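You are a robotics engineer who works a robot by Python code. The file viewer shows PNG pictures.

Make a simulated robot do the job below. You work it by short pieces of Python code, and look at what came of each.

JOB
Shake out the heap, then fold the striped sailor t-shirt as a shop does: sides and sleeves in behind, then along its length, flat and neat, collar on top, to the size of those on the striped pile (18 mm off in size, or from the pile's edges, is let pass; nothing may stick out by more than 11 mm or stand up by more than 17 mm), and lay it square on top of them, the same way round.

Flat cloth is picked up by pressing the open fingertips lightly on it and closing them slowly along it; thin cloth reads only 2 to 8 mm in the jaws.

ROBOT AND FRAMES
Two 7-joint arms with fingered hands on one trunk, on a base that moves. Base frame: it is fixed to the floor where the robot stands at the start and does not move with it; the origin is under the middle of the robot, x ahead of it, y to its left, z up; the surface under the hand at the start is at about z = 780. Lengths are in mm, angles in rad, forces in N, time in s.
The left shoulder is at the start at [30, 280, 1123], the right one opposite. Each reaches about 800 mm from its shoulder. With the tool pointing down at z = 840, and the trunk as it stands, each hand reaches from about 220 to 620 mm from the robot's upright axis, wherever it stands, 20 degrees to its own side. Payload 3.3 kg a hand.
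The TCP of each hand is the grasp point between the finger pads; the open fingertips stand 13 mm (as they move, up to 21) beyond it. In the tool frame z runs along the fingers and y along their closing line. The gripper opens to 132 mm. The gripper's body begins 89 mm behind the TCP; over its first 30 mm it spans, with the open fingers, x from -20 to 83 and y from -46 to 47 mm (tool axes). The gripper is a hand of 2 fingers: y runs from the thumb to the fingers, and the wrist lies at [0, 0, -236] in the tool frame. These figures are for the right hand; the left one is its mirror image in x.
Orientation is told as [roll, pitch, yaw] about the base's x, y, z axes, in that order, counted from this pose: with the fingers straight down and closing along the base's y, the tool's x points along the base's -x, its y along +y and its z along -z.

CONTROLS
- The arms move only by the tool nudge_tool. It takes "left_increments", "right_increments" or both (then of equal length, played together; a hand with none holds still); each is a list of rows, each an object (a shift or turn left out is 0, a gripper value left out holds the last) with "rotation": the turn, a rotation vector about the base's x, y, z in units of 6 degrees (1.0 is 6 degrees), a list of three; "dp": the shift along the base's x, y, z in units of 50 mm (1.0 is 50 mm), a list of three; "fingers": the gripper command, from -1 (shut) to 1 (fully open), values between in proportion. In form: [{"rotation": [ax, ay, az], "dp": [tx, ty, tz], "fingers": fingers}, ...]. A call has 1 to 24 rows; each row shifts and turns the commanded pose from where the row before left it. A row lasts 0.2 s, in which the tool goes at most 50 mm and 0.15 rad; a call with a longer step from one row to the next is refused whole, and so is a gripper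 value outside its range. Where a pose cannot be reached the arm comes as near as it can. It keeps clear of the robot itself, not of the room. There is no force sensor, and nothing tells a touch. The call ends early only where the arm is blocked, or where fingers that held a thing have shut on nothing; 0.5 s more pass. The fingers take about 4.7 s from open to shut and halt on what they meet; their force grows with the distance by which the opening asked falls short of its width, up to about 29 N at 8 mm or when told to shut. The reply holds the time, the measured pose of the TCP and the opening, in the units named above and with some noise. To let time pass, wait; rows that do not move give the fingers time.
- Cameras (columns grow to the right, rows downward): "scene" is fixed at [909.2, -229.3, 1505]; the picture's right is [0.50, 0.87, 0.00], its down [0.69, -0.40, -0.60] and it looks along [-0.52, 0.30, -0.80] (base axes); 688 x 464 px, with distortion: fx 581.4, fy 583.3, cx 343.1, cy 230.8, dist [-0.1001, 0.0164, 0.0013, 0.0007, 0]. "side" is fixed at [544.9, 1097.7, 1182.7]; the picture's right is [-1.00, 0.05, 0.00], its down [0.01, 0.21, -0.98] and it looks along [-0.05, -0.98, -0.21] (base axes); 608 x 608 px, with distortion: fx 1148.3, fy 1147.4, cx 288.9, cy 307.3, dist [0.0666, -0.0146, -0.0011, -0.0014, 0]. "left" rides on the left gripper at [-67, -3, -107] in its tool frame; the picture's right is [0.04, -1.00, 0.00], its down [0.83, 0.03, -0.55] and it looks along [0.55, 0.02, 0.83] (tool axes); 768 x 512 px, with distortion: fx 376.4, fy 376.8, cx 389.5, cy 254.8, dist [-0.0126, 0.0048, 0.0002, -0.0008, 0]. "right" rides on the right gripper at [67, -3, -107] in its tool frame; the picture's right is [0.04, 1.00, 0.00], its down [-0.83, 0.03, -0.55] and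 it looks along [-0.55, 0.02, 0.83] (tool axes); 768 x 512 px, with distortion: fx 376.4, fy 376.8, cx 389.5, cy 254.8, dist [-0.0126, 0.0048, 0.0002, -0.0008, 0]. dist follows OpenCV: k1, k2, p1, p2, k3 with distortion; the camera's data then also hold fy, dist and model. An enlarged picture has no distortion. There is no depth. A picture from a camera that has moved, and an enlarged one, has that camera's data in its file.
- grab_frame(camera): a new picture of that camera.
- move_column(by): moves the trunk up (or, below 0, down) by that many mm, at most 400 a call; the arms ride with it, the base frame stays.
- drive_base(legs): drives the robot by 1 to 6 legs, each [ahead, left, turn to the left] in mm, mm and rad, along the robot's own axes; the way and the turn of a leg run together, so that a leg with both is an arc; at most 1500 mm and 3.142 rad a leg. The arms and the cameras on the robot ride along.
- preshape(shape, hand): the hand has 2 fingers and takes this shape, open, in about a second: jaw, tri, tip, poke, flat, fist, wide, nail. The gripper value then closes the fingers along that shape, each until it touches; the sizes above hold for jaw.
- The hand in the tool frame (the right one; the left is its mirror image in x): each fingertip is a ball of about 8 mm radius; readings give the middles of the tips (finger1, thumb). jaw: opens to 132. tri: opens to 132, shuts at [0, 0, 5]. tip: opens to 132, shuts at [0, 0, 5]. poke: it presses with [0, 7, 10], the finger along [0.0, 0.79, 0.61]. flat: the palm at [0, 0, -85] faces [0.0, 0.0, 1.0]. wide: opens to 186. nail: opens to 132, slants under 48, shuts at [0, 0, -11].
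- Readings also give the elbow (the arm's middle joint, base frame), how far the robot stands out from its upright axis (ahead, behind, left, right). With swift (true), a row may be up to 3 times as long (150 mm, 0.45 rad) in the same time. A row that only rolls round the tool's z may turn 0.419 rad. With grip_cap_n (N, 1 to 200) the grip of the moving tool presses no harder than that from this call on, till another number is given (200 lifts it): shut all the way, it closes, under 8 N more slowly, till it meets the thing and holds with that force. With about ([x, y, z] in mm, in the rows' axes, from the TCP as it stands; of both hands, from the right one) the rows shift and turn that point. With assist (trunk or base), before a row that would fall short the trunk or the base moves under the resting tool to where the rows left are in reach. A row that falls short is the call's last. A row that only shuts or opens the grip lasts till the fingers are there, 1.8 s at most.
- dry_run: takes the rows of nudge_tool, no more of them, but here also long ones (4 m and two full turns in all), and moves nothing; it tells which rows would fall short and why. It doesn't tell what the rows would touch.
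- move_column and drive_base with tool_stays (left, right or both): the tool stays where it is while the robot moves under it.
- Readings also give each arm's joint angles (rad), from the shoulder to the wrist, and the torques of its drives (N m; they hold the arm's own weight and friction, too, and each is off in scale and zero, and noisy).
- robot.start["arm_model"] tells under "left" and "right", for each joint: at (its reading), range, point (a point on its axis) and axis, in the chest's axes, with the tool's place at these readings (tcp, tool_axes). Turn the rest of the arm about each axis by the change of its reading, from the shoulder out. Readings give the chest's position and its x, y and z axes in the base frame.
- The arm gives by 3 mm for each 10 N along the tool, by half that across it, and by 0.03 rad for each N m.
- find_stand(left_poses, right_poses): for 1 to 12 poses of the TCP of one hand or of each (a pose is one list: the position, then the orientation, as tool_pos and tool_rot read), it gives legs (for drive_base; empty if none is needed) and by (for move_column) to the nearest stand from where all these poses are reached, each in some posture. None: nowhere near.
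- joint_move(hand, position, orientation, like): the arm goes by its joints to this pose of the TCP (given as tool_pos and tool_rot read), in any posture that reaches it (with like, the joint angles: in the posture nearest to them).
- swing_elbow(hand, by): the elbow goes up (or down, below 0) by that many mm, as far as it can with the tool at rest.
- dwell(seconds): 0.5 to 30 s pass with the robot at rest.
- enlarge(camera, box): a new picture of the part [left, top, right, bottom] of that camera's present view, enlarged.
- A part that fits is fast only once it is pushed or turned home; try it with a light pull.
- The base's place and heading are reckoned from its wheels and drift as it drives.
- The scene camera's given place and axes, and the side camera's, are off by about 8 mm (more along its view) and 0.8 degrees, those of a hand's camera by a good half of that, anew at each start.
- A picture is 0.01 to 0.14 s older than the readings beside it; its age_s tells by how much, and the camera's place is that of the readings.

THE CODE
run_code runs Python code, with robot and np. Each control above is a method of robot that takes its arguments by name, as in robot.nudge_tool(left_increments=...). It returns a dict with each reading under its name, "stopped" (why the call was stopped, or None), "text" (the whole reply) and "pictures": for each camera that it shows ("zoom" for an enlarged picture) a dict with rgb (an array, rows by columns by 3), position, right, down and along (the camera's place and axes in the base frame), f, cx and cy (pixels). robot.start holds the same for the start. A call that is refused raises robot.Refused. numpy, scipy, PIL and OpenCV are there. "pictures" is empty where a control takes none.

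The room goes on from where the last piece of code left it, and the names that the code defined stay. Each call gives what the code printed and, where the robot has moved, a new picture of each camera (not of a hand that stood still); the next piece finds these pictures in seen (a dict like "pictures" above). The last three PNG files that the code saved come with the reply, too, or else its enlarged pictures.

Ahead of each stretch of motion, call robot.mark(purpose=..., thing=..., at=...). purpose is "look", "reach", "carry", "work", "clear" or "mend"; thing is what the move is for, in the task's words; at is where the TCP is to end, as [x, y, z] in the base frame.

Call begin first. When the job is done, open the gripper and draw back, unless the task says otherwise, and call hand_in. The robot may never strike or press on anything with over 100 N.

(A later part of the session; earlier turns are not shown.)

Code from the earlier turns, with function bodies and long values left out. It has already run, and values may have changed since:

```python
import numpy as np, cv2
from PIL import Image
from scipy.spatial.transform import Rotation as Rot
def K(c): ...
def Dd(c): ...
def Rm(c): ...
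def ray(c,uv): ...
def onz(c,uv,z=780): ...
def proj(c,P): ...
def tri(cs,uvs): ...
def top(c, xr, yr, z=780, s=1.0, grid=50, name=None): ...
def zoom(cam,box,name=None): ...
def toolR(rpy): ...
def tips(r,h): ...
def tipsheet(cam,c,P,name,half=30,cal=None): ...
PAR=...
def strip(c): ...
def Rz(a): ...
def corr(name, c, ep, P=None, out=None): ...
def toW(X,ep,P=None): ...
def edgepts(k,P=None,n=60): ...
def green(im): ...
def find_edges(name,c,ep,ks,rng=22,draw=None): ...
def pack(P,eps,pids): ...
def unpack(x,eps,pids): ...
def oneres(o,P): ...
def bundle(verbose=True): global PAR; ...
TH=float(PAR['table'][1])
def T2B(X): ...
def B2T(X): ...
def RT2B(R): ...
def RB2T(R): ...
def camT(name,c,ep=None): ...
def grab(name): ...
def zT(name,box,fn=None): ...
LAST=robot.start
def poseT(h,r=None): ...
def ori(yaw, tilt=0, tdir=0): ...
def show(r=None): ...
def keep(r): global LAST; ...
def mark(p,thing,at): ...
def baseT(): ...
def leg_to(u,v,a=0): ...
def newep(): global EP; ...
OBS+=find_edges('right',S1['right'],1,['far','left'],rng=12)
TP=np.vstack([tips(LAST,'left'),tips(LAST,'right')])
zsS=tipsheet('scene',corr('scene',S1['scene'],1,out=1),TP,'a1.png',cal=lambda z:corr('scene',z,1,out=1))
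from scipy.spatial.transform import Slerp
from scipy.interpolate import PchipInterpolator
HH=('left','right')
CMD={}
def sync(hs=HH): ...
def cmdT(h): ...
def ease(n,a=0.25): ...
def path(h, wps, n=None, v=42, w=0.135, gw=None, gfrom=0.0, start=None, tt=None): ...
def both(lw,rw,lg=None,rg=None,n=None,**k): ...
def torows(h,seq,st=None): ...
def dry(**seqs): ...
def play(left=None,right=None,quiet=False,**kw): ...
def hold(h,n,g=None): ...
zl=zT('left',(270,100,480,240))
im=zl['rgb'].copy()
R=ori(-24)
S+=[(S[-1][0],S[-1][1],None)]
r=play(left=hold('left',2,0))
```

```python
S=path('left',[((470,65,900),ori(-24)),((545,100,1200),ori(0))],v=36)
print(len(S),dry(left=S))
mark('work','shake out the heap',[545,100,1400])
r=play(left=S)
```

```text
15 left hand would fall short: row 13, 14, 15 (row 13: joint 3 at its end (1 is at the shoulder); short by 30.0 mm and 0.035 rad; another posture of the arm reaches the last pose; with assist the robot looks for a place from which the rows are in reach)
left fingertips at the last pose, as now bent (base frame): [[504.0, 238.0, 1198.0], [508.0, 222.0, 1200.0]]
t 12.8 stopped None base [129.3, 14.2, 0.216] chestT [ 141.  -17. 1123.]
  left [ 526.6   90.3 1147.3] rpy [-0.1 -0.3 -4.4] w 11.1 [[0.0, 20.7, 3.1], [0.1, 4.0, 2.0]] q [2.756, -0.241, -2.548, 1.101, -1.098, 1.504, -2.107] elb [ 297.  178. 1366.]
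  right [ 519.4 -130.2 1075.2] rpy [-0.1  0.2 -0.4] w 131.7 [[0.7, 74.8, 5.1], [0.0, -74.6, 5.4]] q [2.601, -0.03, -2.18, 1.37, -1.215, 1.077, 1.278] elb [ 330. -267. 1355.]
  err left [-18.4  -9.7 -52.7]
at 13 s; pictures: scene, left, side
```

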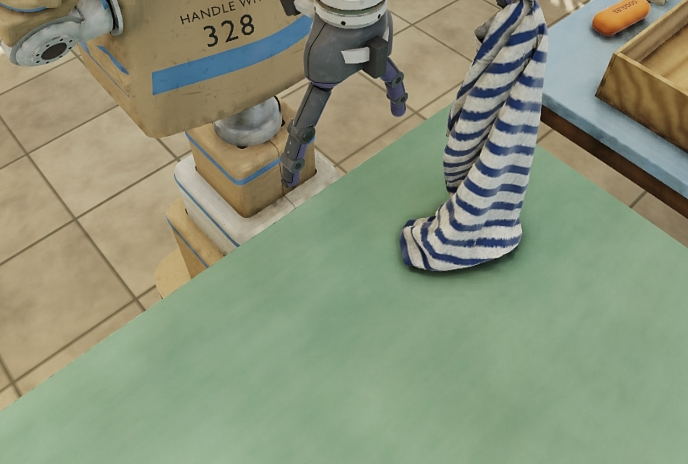

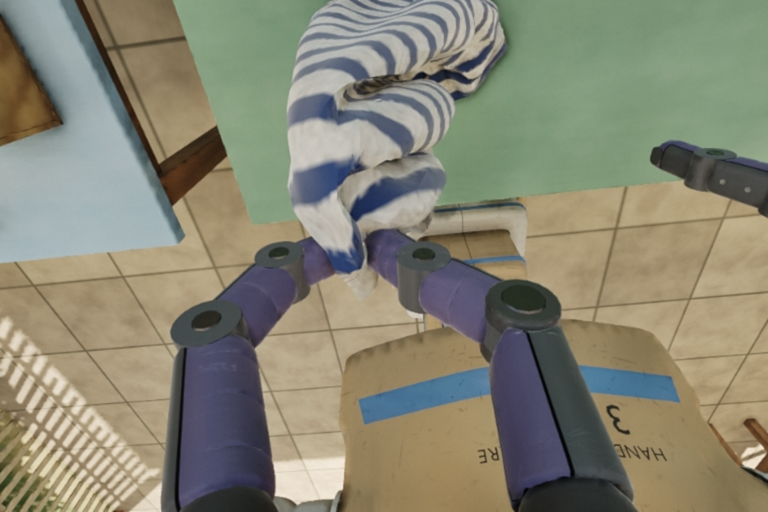

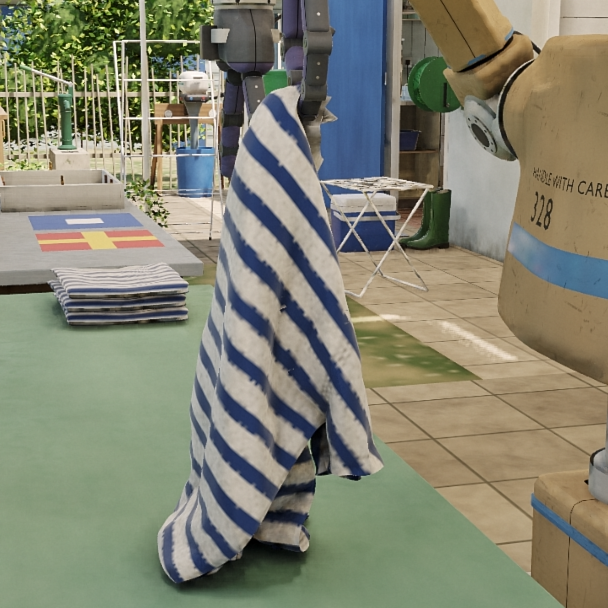

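```python
sync(['left']); print(r['text'][:300])
a=zT('side',(130,60,430,360),'a1.png')
b=zT('side',(130,300,430,600),'a2.png')
c=zT('scene',(300,0,700,280),'a3.png')
```

```text
time: 12.8
left_tool_pos: [494.1, 205.1, 1147.3]
left_tool_rot: [-0.002, -0.005, 0.148]
left_grip_width: 11.1
left_shape: jaw
left_fingertips: [[0.0, 20.7, 3.1], [0.1, 4.0, 2.0]]
left_joint angles: [2.756, -0.241, -2.548, 1.101, -1.098, 1.504, -2.107]
left_joint torques: [10.56, 6.09, -0.13, -3.5, -
Traceback (most recent call last):
  File "code18", line 5, in <module>
    c=zT('scene',(300,0,700,280),'a3.png')
  File "code11", line 22, in zT
    c=zoom(name,[int(b) for b in box],fn); o=camT(name,c); o['raw']=c; o['ep']=EP; return o
  File "code3", line 3, in zoom
    r=robot.enlarge(camera=cam,box=list(box)); z=r['pictures']['zoom']
Refused: 700 is not a number from 0 to 688
at 15 s; pictures: a1.png, a2.png
```

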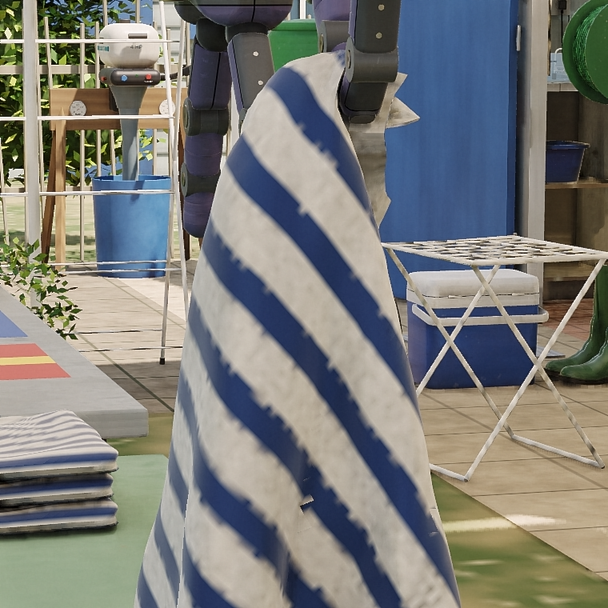

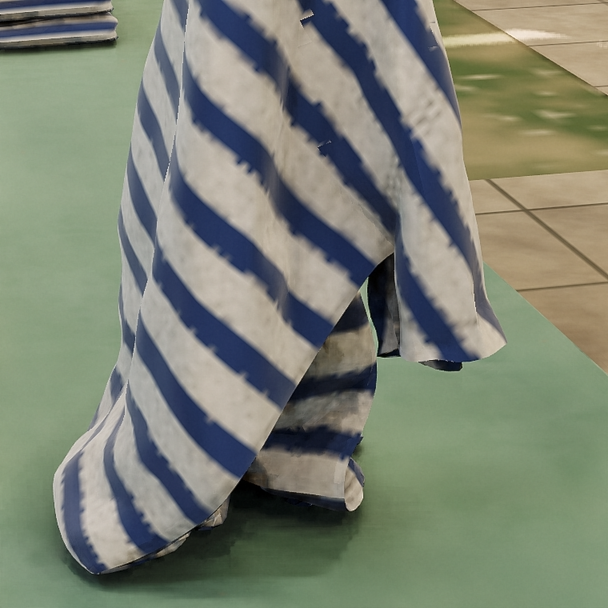

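```python
d=zT('left',(230,0,560,320),'a1.png')
e=grab('right'); Image.fromarray(e['rgb']).save('a2.png')
```

```text
at 15 s; pictures: a1.png, a2.png
```

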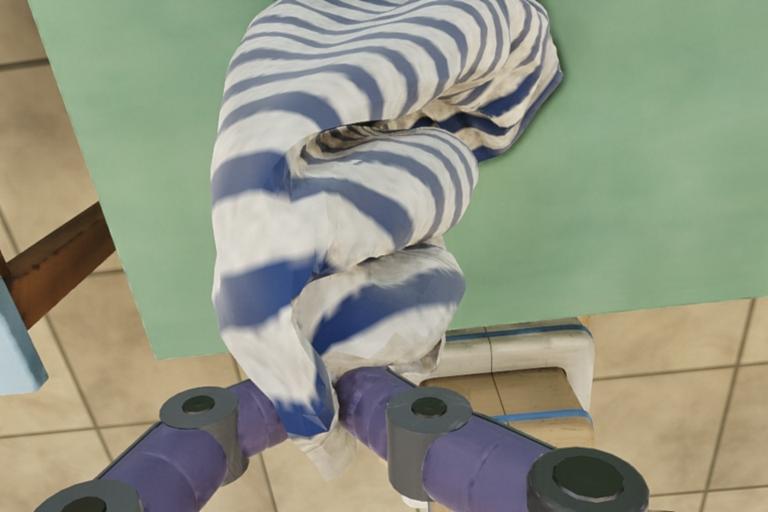

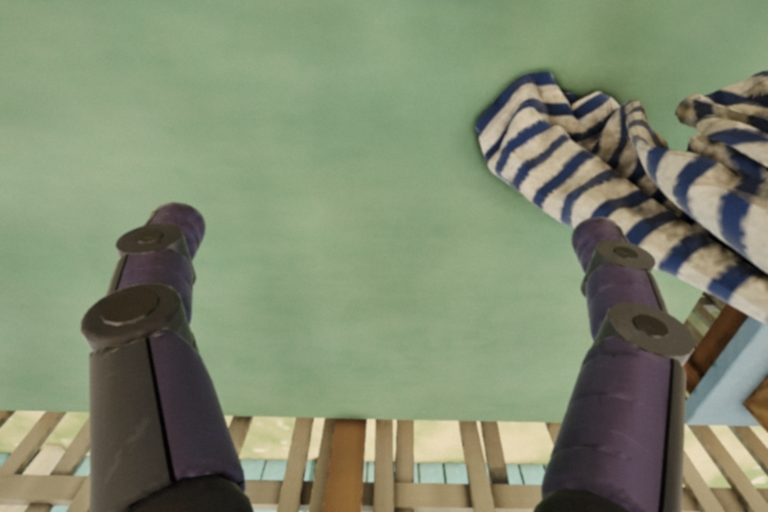

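```python
c=zT('scene',(380,0,600,147),'a1.png')
c2=zT('scene',(360,130,590,283),'a2.png')
e=zT('right',(460,40,768,330),'a3.png')
```

```text
at 15 s; pictures: a1.png, a2.png, a3.png
```

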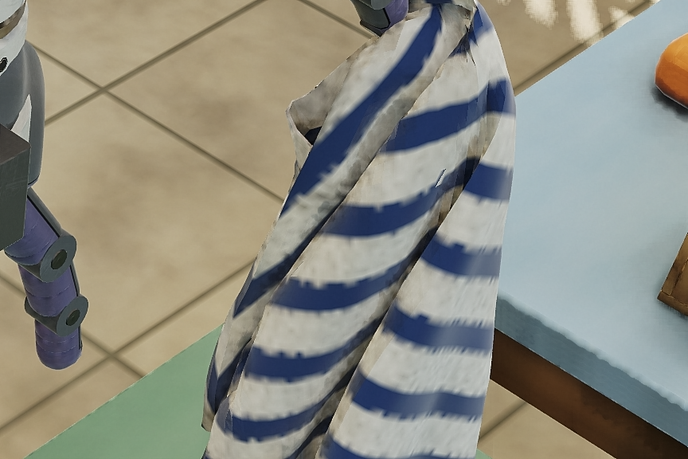

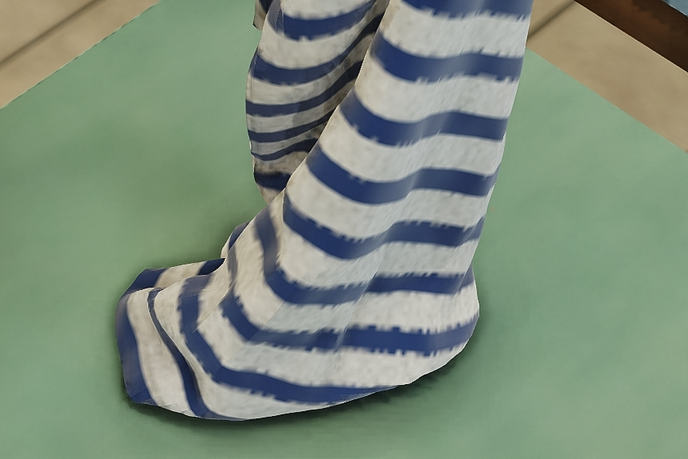

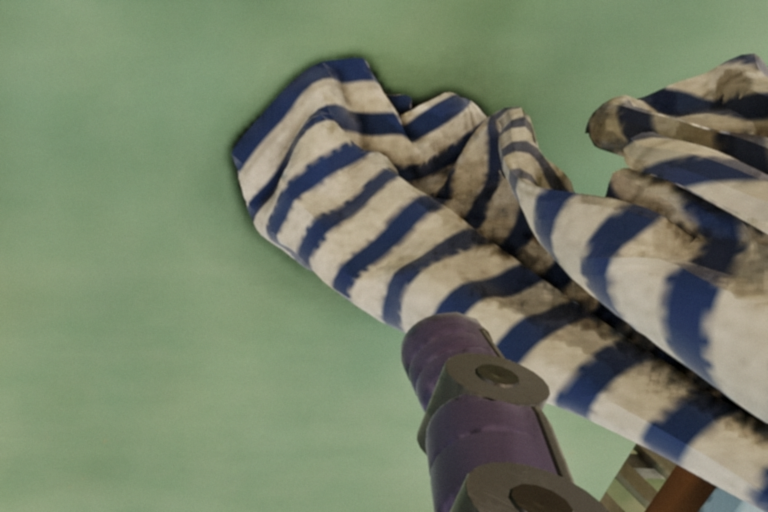

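```python
sdT=grab('side'); rT=grab('right'); scT=grab('scene'); lT=grab('left')
def epi(c1,uv,c2,im,col=(255,0,0),rng=(300,1500)):
    d=ray(c1,uv)[0]; t=np.arange(rng[0],rng[1],5.); q=proj(c2,c1['position']+t[:,None]*d)
    for a,b in zip(q[:-1],q[1:]):
        if abs(a).max()<5000 and abs(b).max()<5000: cv2.line(im,tuple(int(round(x)) for x in a),tuple(int(round(x)) for x in b),col,1)
e=zT('right',(640,30,768,180)); im=e['rgb'].copy()
f=zT('side',(280,400,400,520)); Image.fromarray(f['rgb']).save('a2.png')
for uv,col in [((382,468),(255,0,0)),((330,474),(0,255,0)),((358,479),(255,255,0)),((326,424),(0,255,255))]: epi(sdT,uv,e,im,col)
Image.fromarray(im).save('a1.png')
g=zT('scene',(450,0,560,73),'a3.png')
for v in (40,80,120,160):
    d=ray(sdT,(382,468))[0]; print(sdT['position']+d*(v-sdT['position'][1])/d[1])
```

```text
[438.72831302  40.         829.27863464]
[453.67484218  80.         844.95395223]
[468.62137135 120.         860.62926981]
[483.56790051 160.         876.3045874 ]
at 15 s; pictures: a2.png, a1.png, a3.png
```

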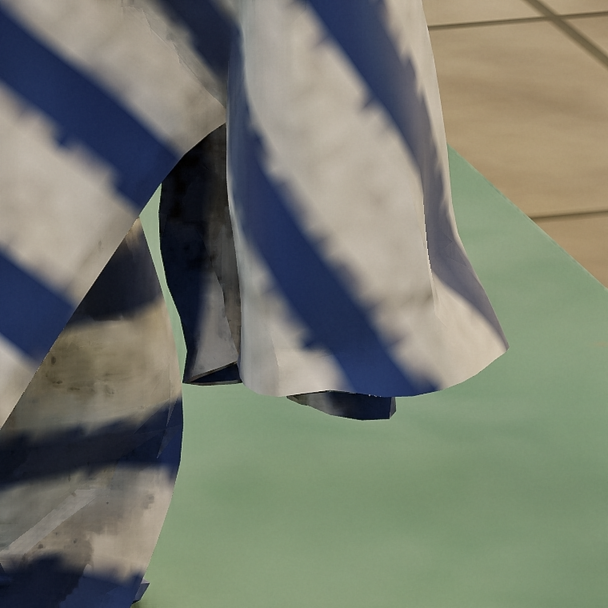

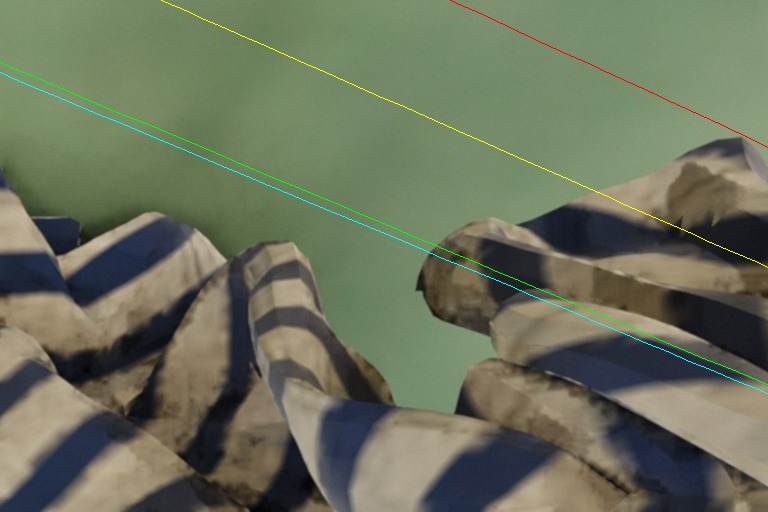

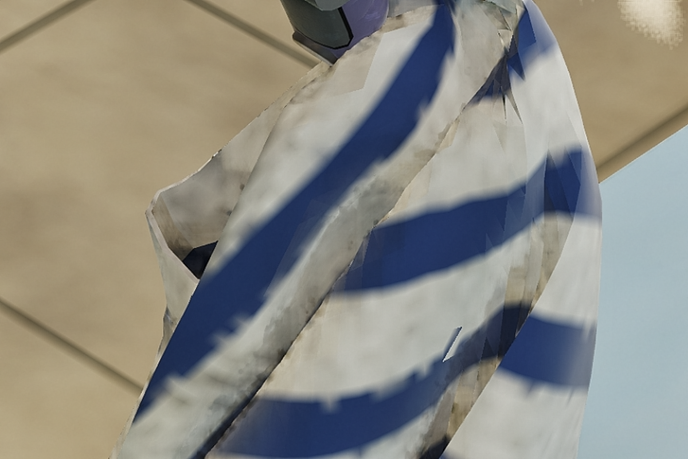

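```python
AM=robot.start['arm_model']
def rotm(a,t):
    a=np.array(a,float);a/=np.linalg.norm(a);Kx=np.array([[0,-a[2],a[1]],[a[2],0,-a[0]],[-a[1],a[0],0]]);return np.eye(3)+np.sin(t)*Kx+(1-np.cos(t))*Kx@Kx
def fk(h,q):
    m=AM[h];R=np.eye(3);t=np.zeros(3);pts=[];axs=[]
    for i in range(7):
        p=np.array(m['point'][i]);pts.append(R@p+t);axs.append(R@np.array(m['axis'][i]))
        Ri=rotm(m['axis'][i],q[i]-m['at'][i]);t=R@(p-Ri@p)+t;R=R@Ri
    return R@np.array(m['tcp'])+t,R@np.array(m['tool_axes']).T,np.array(pts),np.array(axs)
def chestT(r=None):
    r=r or LAST; return B2T(r['chest position']),RB2T(np.array(r['chest axes']).T)
def chest_at(u,v,a=0,z=1123):
    Q=Rz(np.radians(a)); return np.array([u,v,z])+Q@[12.5,0,0],Q@Rot.from_rotvec([0,0.0536,0]).as_matrix()
def ik(h,p,R,ch=None,q0=None,it=60,center=0.03):
    cp,cR=ch or chestT(); p=cR.T@(np.array(p,float)-cp);R=cR.T@R
    rg=np.array(AM[h]['range']);lo,hi=rg[:,0]+0.03,rg[:,1]-0.03;mid=rg.mean(1);half=(hi-lo)/2
    q=np.array(q0 if q0 is not None else LAST[h+'_joint angles'],float)
    for k in range(it):
        x,Rr,pts,axs=fk(h,q);e=np.r_[p-x,300*Rot.from_matrix(R@Rr.T).as_rotvec()]
        J=np.vstack([np.cross(axs,x-pts).T,300*axs.T]);Wt=np.ones(7)
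        for _ in range(3):
            Jw=J*Wt;Ji=Jw.T@np.linalg.inv(Jw@Jw.T+100*np.eye(6));g=-center*((q-mid)/half)**5*(k<it-12)
            dq=Wt*(Ji@e+(np.eye(7)-Ji@Jw)@g*3)
            bad=((q>=hi)&(dq>0))|((q<=lo)&(dq<0))
            if not bad.any():break
            Wt[bad]=0
        dq*=min(1,0.3/(abs(dq).max()+1e-9));q=np.clip(q+dq,lo,hi)
    x,Rr,pts,axs=fk(h,q)
    return q,float(np.linalg.norm(p-x)+300*Rot.from_matrix(R@Rr.T).magnitude()),pts@cR.T+cp
for h in HH:
    x,Rr,pts,_=fk(h,LAST[h+'_joint angles']);cp,cR=chestT();print(h,(cR@x+cp).round(1),poseT(h)[0].round(1))
for z in (1123,1023):
  ch=chest_at(0,0,0,z)
  for tilt in (0,20,35,50):
    out=[]
    for y in (-200,-100,0,100,200,300):
        best=None;q=np.array([2.0,0.1,-2.0,1.7,-1.0,0.3,-1.6])
        for x in range(450,860,20):
            q,e,_=ik('left',(x,y,793),ori(0,tilt,0),ch,q,it=25)
            if e<2:best=x
        out.append(best)
    print(z,tilt,out)
```

```text
left [ 522.4   89.8 1150. ] [ 526.6   90.3 1147.3]
right [ 515.1 -130.2 1077.8] [ 519.4 -130.2 1075.2]
1123 0 [None, None, None, 510, 530, 530]
1123 20 [None, None, 530, 590, 630, 630]
1123 35 [None, None, 610, 650, 690, 690]
1123 50 [None, 510, 650, 690, 730, 730]
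1023 0 [None, None, None, 510, 530, 530]
1023 20 [None, None, 510, 610, 630, 630]
1023 35 [None, None, 610, 670, 690, 710]
1023 50 [None, 490, 670, 710, 750, 750]
at 15 s; pictures: none, as the robot has not moved
```

```python
b=baseT(); print(b)
def dr1(h,wps):
    rows=torows(h,[(np.array(p,float),R,None) for p,R in wps])[0]
    return robot.dry_run(**{h+'_increments':rows})['text'].split('\n')[0]
for x,y,R,nm in [(580,-212,ori(0),'v'),(560,-280,ori(0),'v'),(620,-280,ori(0),'v'),(450,0,ori(0),'v'),(350,100,ori(0),'v'),(300,150,ori(0),'v'),(700,-250,ori(0,35,0),'35'),(750,-250,ori(0,45,0),'45'),(780,-250,ori(0,55,0),'55')]:
    print(x,y,nm,dr1('right',[((b[0]+x,b[1]+y,795),R)])[:330])
q=np.array(AM['left']['at']);best=0
for q4 in np.arange(0.035,0.6,0.05):
    q[3]=q4;pts=fk('left',q)[2];print(round(q4,2),np.linalg.norm(pts[5]-pts[1]).round(1),end='; ')
```

```text
[ 1.28450493e+02 -1.45504197e+01 -8.57790115e-03]
580 -212 v right hand would fall short: row 1 (row 1: joint 3 at its end (1 is at the shoulder); short by 67.0 mm and 0.0 rad; another posture of the arm reaches the last pose; with assist the robot looks for a place from which the rows are in reach)
560 -280 v right hand would fall short: row 1 (row 1: joint 3 at its end (1 is at the shoulder); short by 24.0 mm and 0.0 rad; another posture of the arm reaches the last pose; with assist the robot looks for a place from which the rows are in reach)
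620 -280 v right hand would fall short: row 1 (row 1: joint 3 at its end (1 is at the shoulder); short by 138.0 mm and 0.0 rad; no clear posture reaches the last pose from here; it does with the base 100.0 mm ahead and 0.0 to the left; it does with the tool turned by [0.122, -0.506, 0.0] rad about the base axes; with assist the robot looks
450 0 v right hand would fall short: row 1 (row 1: the arm would meet the robot's body; short by 84.0 mm and 0.0 rad; no clear posture reaches the last pose from here; it does with the base 100.0 mm ahead and 0.0 to the left; it does with the tool turned by [0.262, 0.052, 0.0] rad about the base axes; with assist the robot looks for a p
350 100 v right hand would fall short: row 1 (row 1: the arm would meet the robot's body; short by 178.0 mm and 0.0 rad; no clear posture reaches the last pose from here; it does with the base 0.0 mm ahead and 100.0 to the left; it does with the tool turned by [0.262, 0.052, 0.0] rad about the base axes; with assist the robot looks for a 
300 150 v right hand would fall short: row 1 (row 1: the arm would meet the robot's body; short by 224.0 mm and 0.0 rad; no clear posture reaches the last pose from here; it does with the base 0.0 mm ahead and 200.0 to the left; it does with the tool turned by [0.506, 0.122, 0.0] rad about the base axes; with assist the robot looks for a 
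700 -250 35 every row is in reach
750 -250 45 right hand would fall short: row 1 (row 1: joint 3 at its end (1 is at the shoulder); short by 31.0 mm and 0.052 rad; the last pose is in reach with the trunk moved by -50.0 mm; with assist the robot looks for a place from which the rows are in reach)
780 -250 55 right hand would fall short: row 1 (row 1: the arm is stretched; short by 44.0 mm and 0.087 rad; the last pose is in reach with the trunk moved by -100.0 mm; with assist the robot looks for a place from which the rows are in reach)
0.04 518.1; 0.08 519.1; 0.14 519.8; 0.19 520.2; 0.24 520.3; 0.29 520.1; 0.34 519.6; 0.38 518.7; 0.44 517.5; 0.48 516.1; 0.54 514.3; 0.59 512.2;
at 15 s; pictures: scene, side
```

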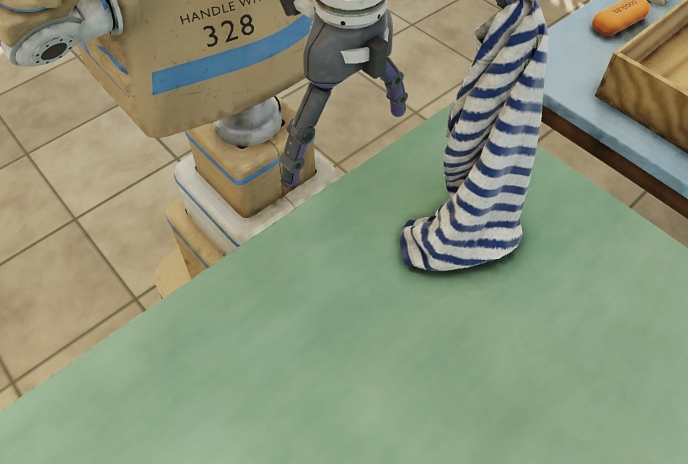

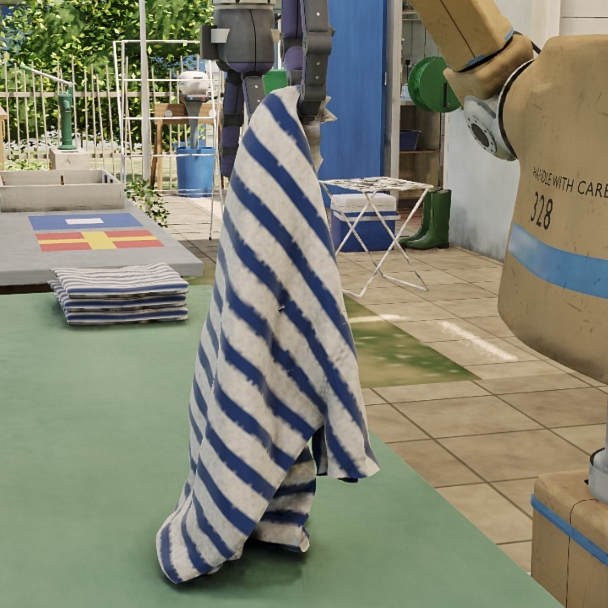

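```python
p1=zT('side',(42,240,143,341),'a1.png'); p2=zT('side',(100,240,201,341),'a2.png')
A=top(p1,(420,680),(-1120,-740),z=848,s=2.5,grid=0); B=top(p2,(420,680),(-1120,-740),z=848,s=2.5,grid=0)
M=np.where((A.sum(-1,keepdims=True)>0),A,B); Image.fromarray(M).save('a3.png')
```

```text
at 15 s; pictures: a1.png, a2.png, a3.png
```

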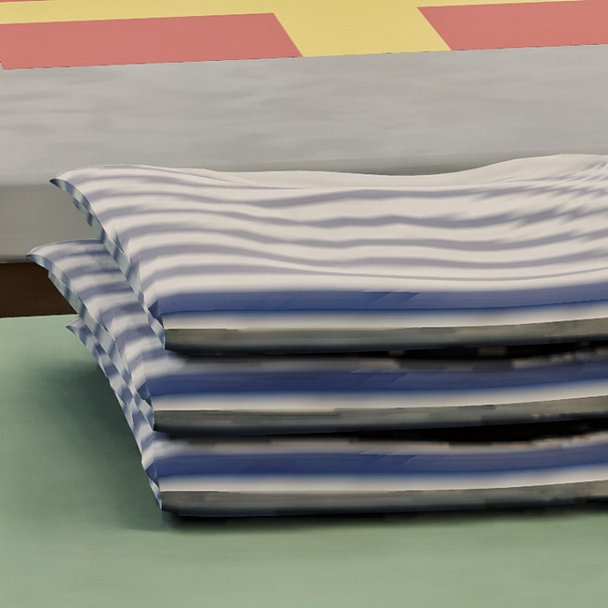

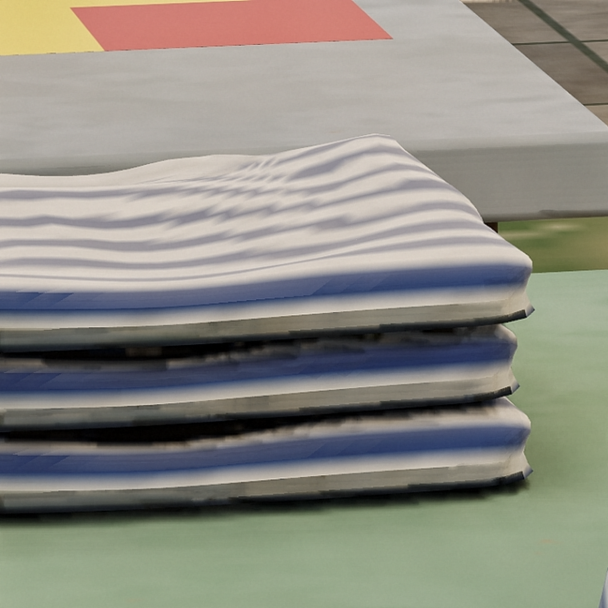

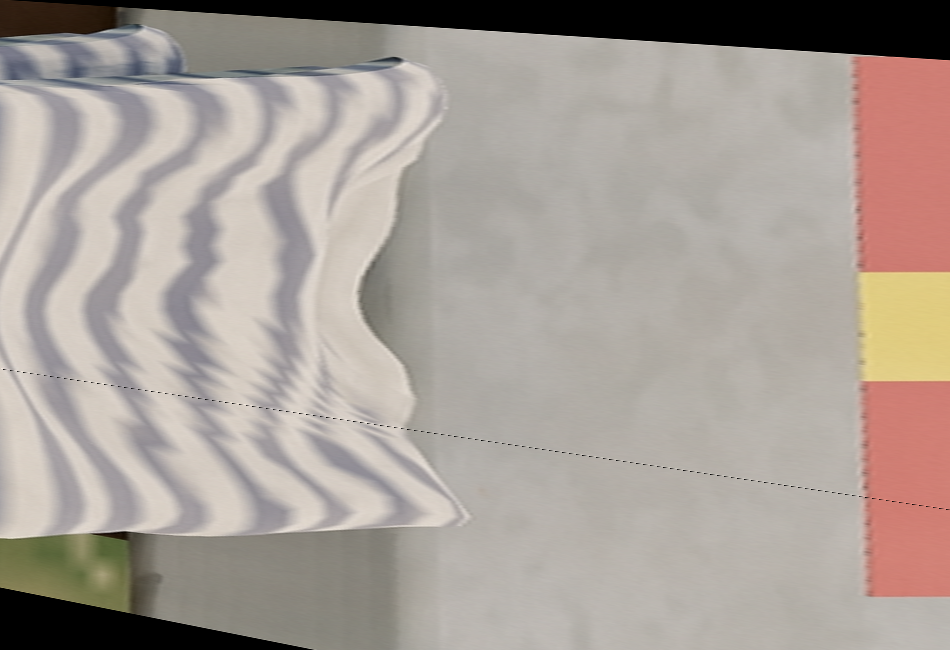

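```python
mark('work','shake out the heap',[527,90,1367])
r=keep(robot.move_column(by=220,tool_stays='right')); sync(); show()
```

```text
t 16.1 stopped None base [129.3, 14.2, 0.216] chestT [ 138.  -17. 1164.]
  left [ 526.6   89.5 1187.4] rpy [-0.4 -0.5 -4.4] w 11.1 [[0.0, 20.7, 3.1], [0.1, 4.0, 2.0]] q [2.744, -0.22, -2.539, 1.124, -1.023, 1.485, -2.032] elb [ 293.  183. 1409.]
  right [ 519.4 -130.8 1074.7] rpy [-0.1  0.2 -0.4] w 131.7 [[0.7, 74.8, 5.1], [0.0, -74.6, 5.4]] q [2.487, 0.031, -2.115, 1.48, -1.171, 0.922, 1.386] elb [ 348. -283. 1380.]
at 16 s; pictures: scene, left, side
```

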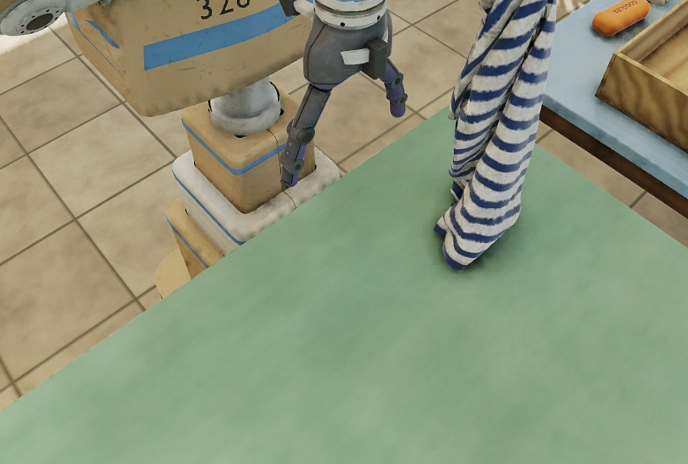

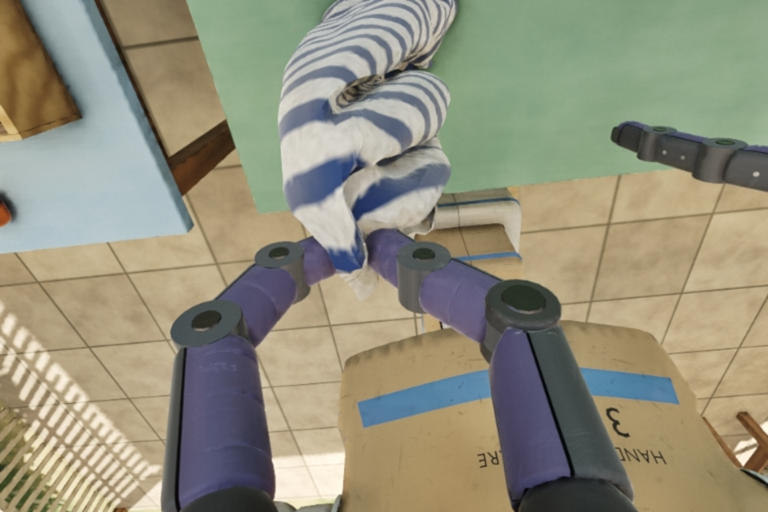

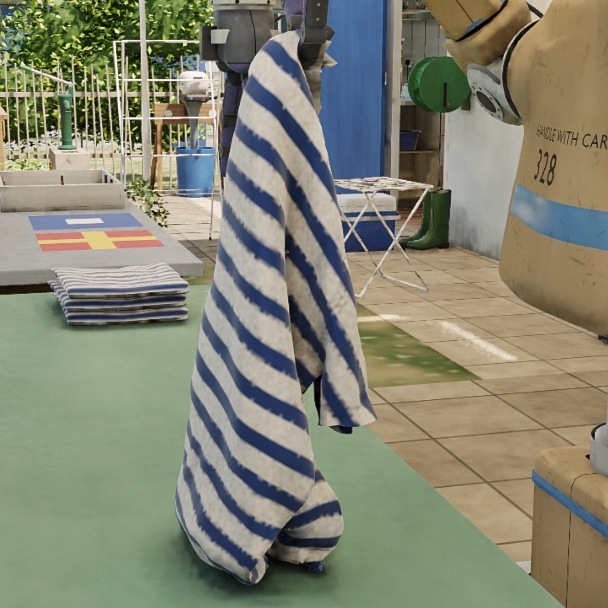

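```python
print(r['text'])
```

```text
time: 16.1
left_tool_pos: [494.3, 204.3, 1187.4]
left_tool_rot: [-0.007, -0.009, 0.147]
left_grip_width: 11.1
left_shape: jaw
left_fingertips: [[0.0, 20.7, 3.1], [0.1, 4.0, 2.0]]
left_joint angles: [2.744, -0.22, -2.539, 1.124, -1.023, 1.485, -2.032]
left_joint torques: [11.21, 5.1, -0.14, -3.64, -0.21, -0.17, 0.09]
left_elbow: [246.0, 243.0, 1409.0]
left hand out of reach, approached as far as the arm can: row 1
right_tool_pos: [536.3, -12.1, 1074.7]
right_tool_rot: [-0.002, 0.003, 0.218]
right_grip_width: 131.7
right_shape: jaw
right_fingertips: [[0.7, 74.8, 5.1], [0.0, -74.6, 5.4]]
right_joint angles: [2.487, 0.031, -2.115, 1.48, -1.171, 0.922, 1.386]
right_joint torques: [11.77, 3.41, 3.2, -3.92, -0.04, 0.1, -0.06]
right_elbow: [403.0, -199.0, 1380.0]
trunk travel left (down, up): [-446.0, 315.0]
robot x, y, heading: [129.3, 14.2, 0.216]
stands out: [490.0, 310.0, 340.0, 340.0]
chest position: [138.8, 13.7, 1164.2]
chest axes: [[0.9757, 0.2159, -0.0383], [-0.216, 0.9764, 0.0002], [0.0374, 0.0081, 0.9993]]
at 16 s; pictures: none, as the robot has not moved
```

```python
def ok(t): return t.startswith('every row')
def run(left=None,right=None,force=False,**kw):
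    seqs={h:s for h,s in(('left',left),('right',right)) if s}
    t=dry(**seqs)
    if not ok(t) and not force: print('NOT RUN:',t); return None
    r=play(**seqs,**kw)
    bad=[l for l in r['text'].split('\n') if 'out of reach' in l or 'short' in l or 'blocked' in l]
    if bad: print('!!',bad); sync(list(seqs))
    return r
for tgt,R in [((520,120,1345),ori(90,55,-90)),((520,120,1345),ori(90,55,-60)),((520,140,1345),ori(80,65,-60))]:
    S=path('left',[(tgt,R)],v=25); print(len(S),dry(left=S)[:400])
```

```text
17 left hand would fall short: row 2, 3, 4, 5, 6 (row 2: joint 3 at its end (1 is at the shoulder); short by 5.0 mm and 0.052 rad; another posture of the arm reaches the last pose; with assist the robot looks for a place from which the rows are in reach)
left fingertips at the last pose, as now bent (base frame): [[460.0, 226.0, 1343.0], [477.0, 230.0, 1344.0]]
17 every row is in reach
left fingertips at the last pose, as now bent (base frame): [[465.0, 223.0, 1335.0], [478.0, 230.0, 1342.0]]
16 every row is in reach
left fingertips at the last pose, as now bent (base frame): [[462.0, 243.0, 1332.0], [474.0, 249.0, 1342.0]]
at 17 s; pictures: scene, side
```

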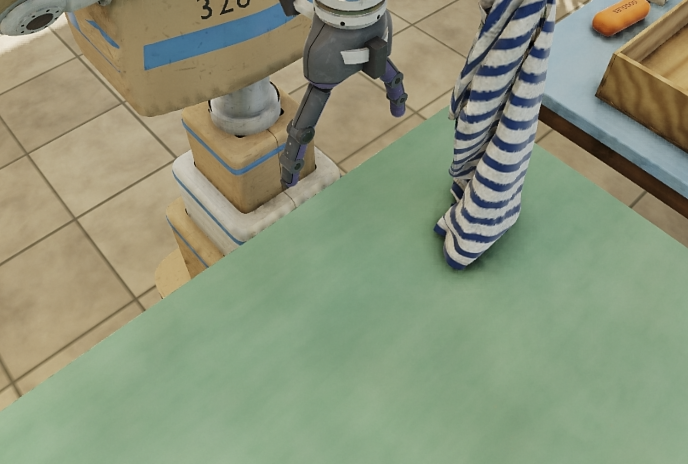

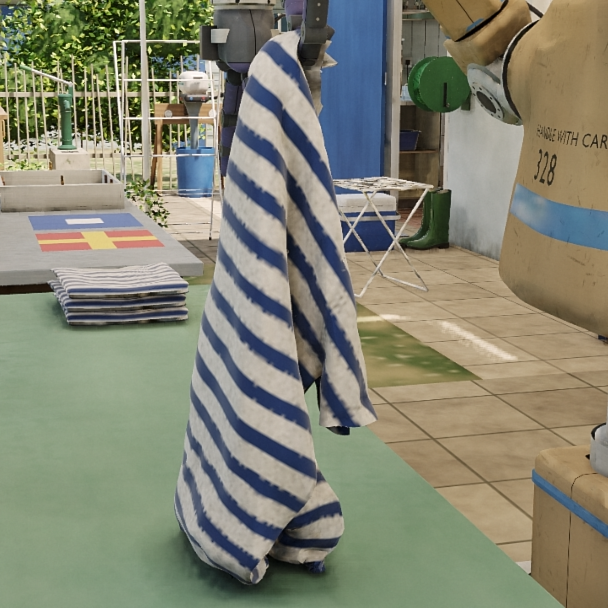

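```python
S=path('left',[((520,120,1345),ori(90,55,-62))],v=25)
r=run(left=S)
```

```text
t 21.1 stopped None base [129.3, 14.2, 0.216] chestT [ 137.  -16. 1164.]
  left [ 519.   120.6 1344.5] rpy [-33.7  46.6  75.3] w 9.2 [[0.2, 19.9, 3.4], [0.1, 3.0, 3.4]] q [2.545, 0.737, -1.424, 1.538, -1.216, 0.728, -0.159] elb [ 292.  437. 1356.]
  right [ 519.4 -129.4 1075. ] rpy [-0.1  0.2 -0.4] w 131.7 [[0.7, 74.8, 5.1], [0.0, -74.6, 5.4]] q [2.489, 0.031, -2.117, 1.477, -1.171, 0.923, 1.384] elb [ 348. -283. 1380.]
  err left [-1.   0.6 -0.5]
at 21 s; pictures: scene, left, side
```

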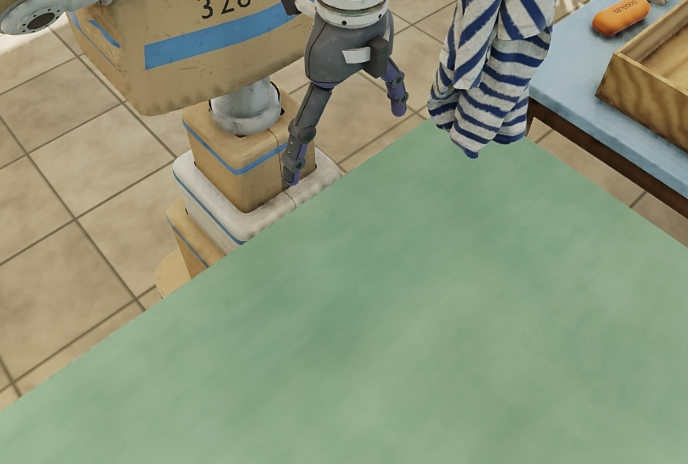

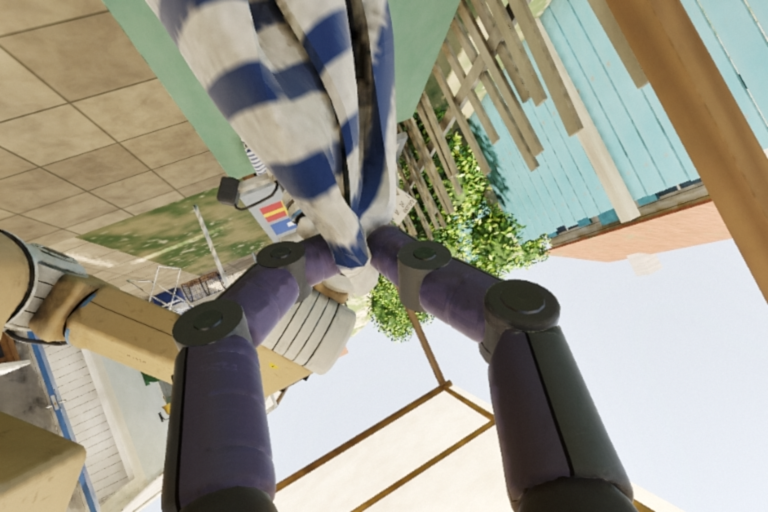

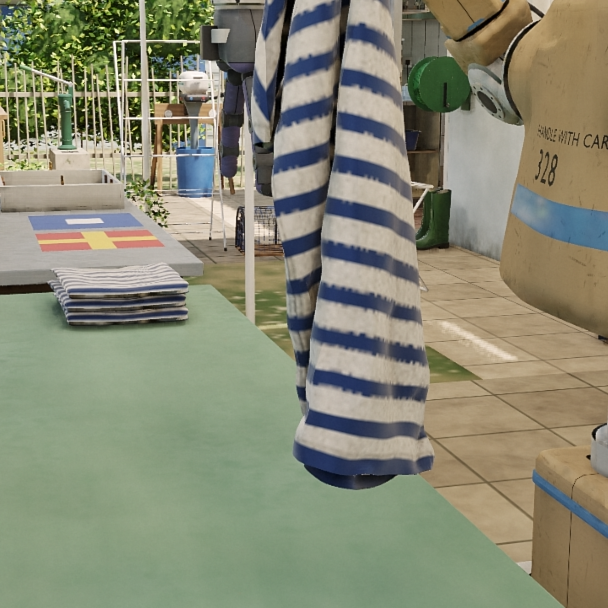

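```python
a=zT('scene',(370,0,610,165),'a1.png')
b=zT('side',(250,300,470,520),'a2.png')
c=zT('right',(468,0,768,300),'a3.png')
```

```text
at 22 s; pictures: a1.png, a2.png, a3.png
```

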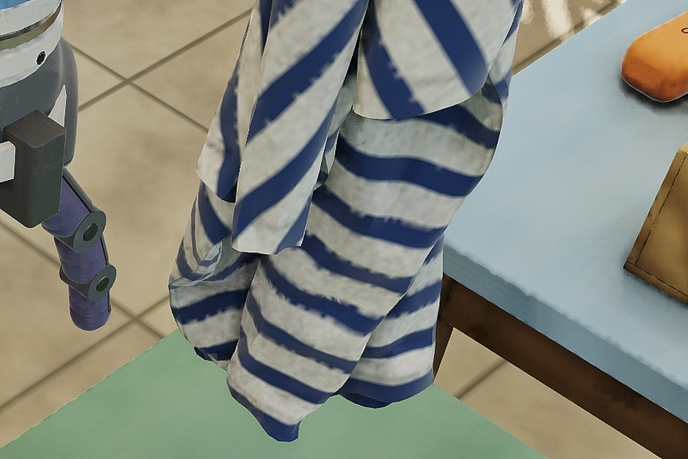

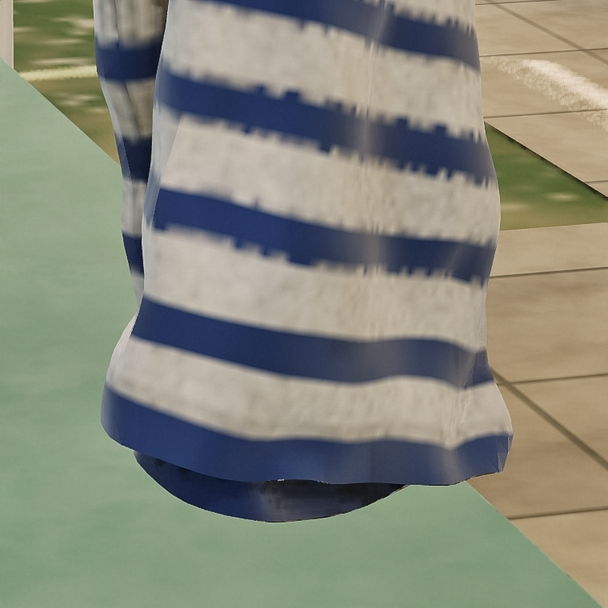

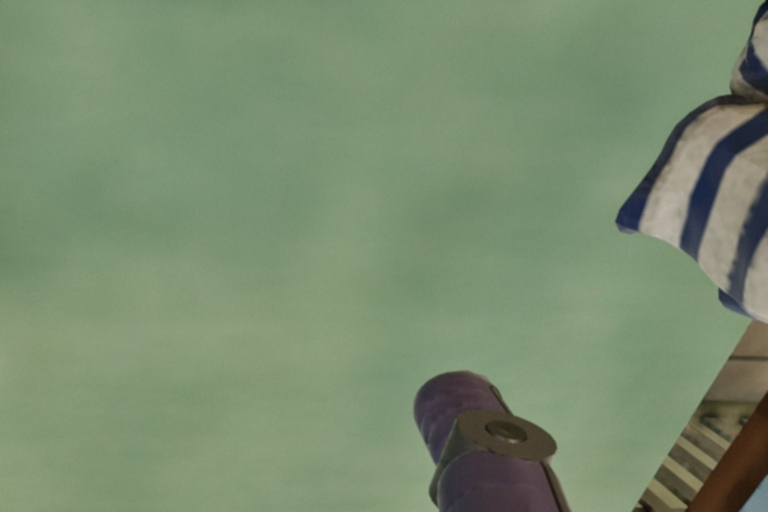

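```python
print(tri([a,c],[(292,440),(620,228)]))
print(tri([a,b],[(432,385),(103,420)]), tri([a,b],[(200,355),(510,465)]))
for tgt,R in [((450,-70,860),ori(70,65,70)),((430,-60,865),ori(55,68,55)),((470,-80,860),ori(80,65,80))]:
    S=path('right',[((480,-140,960),Slerp([0,1],Rot.from_matrix([cmdT('right')[1],R]))(0.6).as_matrix()),(tgt,R)],v=30,gw=70); print(len(S),dry(right=S)[:400])
```

```text
(array([528.82045484, 116.1670516 , 876.63543662]), [1.4938581819746242, 1.493858181974556])
(array([565.33136546, 183.00464266, 904.06904023]), [0.5785441276673519, 0.5785441276672946]) (array([436.8569565 , 143.706539  , 863.53772795]), [3.947919672961825, 3.9479196729619477])
15 every row is in reach
right fingertips at the last pose, as now bent (base frame): [[381.0, 45.0, 859.0], [528.0, 27.0, 859.0]]
14 right hand would fall short: row 8, 9, 10, 11, 12, 13, 14 (row 8: joint 4 at its end (1 is at the shoulder); short by 9.0 mm and 0.052 rad; another posture of the arm reaches the last pose; with assist the robot looks for a place from which the rows are in reach)
right fingertips at the last pose, as now bent (base frame): [[365.0, 69.0, 865.0], [502.0, 14.0, 865.0]]
16 every row is in reach
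right fingertips at the last pose, as now bent (base frame): [[402.0, 28.0, 859.0], [550.0, 35.0, 859.0]]
at 22 s; pictures: scene, side
```

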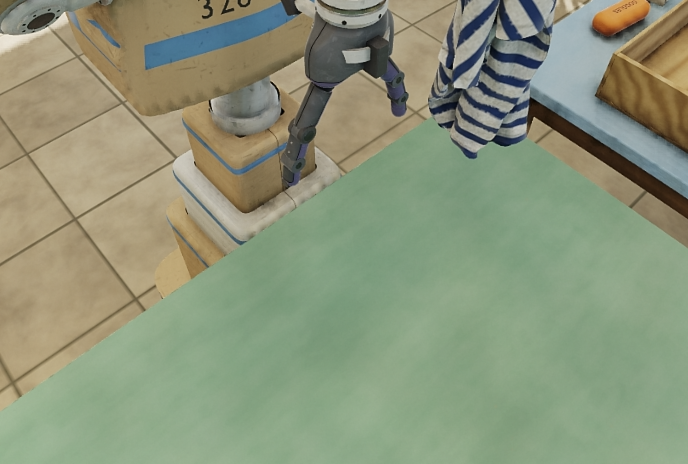

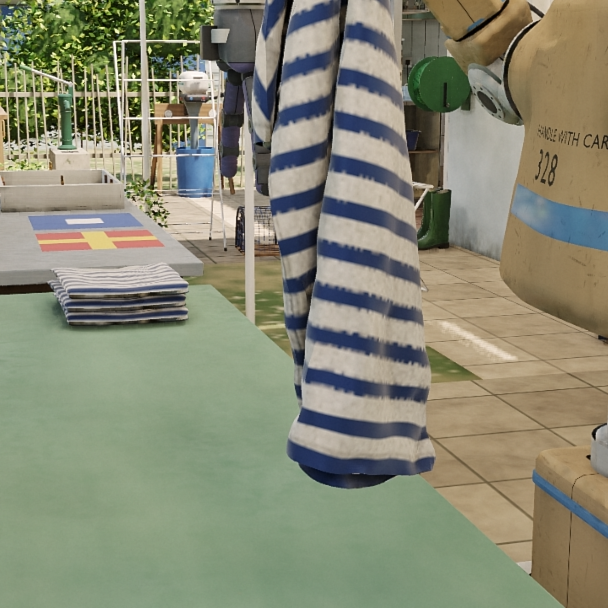

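```python
R=ori(80,65,80)
S=path('right',[((490,-120,960),Slerp([0,1],Rot.from_matrix([cmdT('right')[1],R]))(0.6).as_matrix()),((478,-30,862),R)],v=30,gw=80)
mark('reach','hem corner of the t-shirt',[500,110,880])
r=run(right=S)
```

```text
t 25.9 stopped None base [129.3, 14.2, 0.216] chestT [ 137.  -17. 1164.]
  left [ 519.3  119.6 1345.1] rpy [-33.6  46.6  75.3] w 9.2 [[0.2, 19.9, 3.4], [0.1, 3.0, 3.4]] q [2.546, 0.735, -1.426, 1.534, -1.216, 0.731, -0.162] elb [ 292.  436. 1356.]
  right [477.  -28.9 862.9] rpy [ -0.1 -65.   80.1] w 79.5 [[0.6, 48.2, 4.2], [0.5, -49.6, 4.5]] q [1.417, 0.688, -2.121, 1.99, 0.106, -0.014, -0.431] elb [ 383. -465. 1105.]
  err right [-1.   1.1  0.9]
at 26 s; pictures: scene, right, side
```

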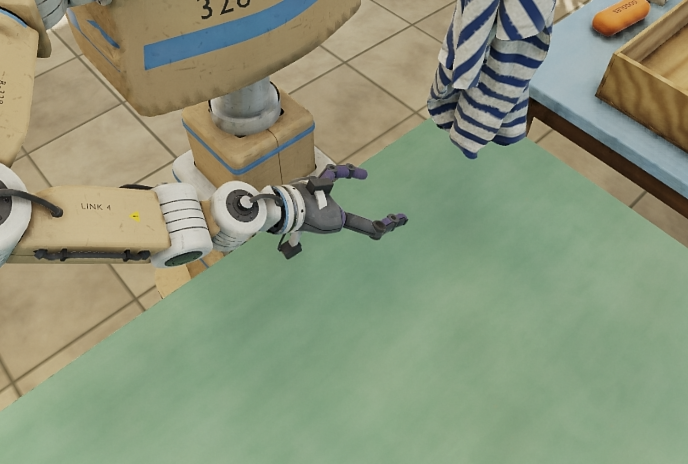

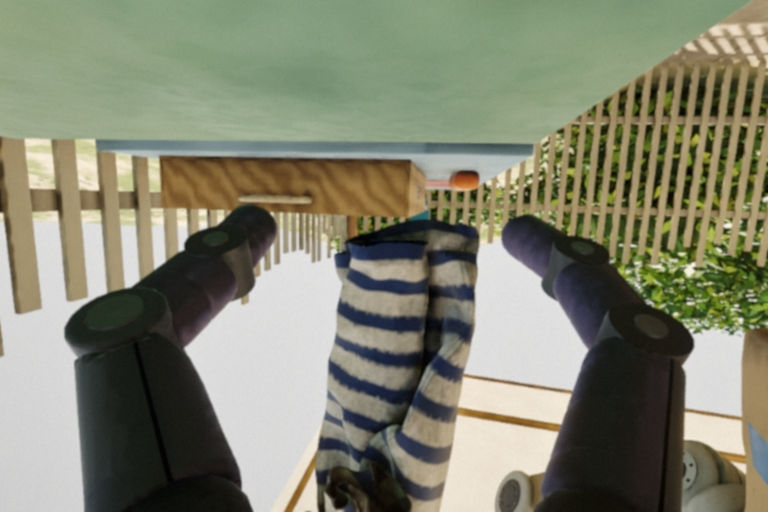

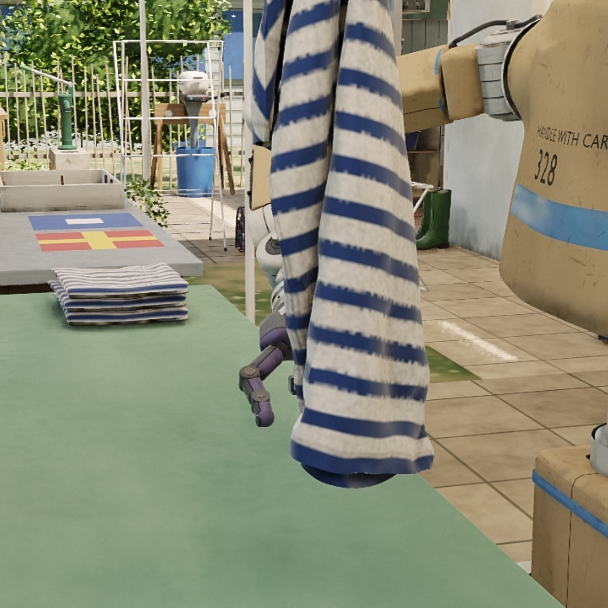

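```python
def up(z,fn,g=0.7):
    im=(255*(z['rgb'][::-1,::-1]/255.)**g).astype(np.uint8); Image.fromarray(im).save(fn)
a=zT('right',(310,200,510,333)); up(a,'a1.png')
b=zT('right',(250,300,568,512)); up(b,'a2.png')
c=zT('scene',(400,60,560,167),'a3.png')
```

```text
at 26 s; pictures: a1.png, a2.png, a3.png
```

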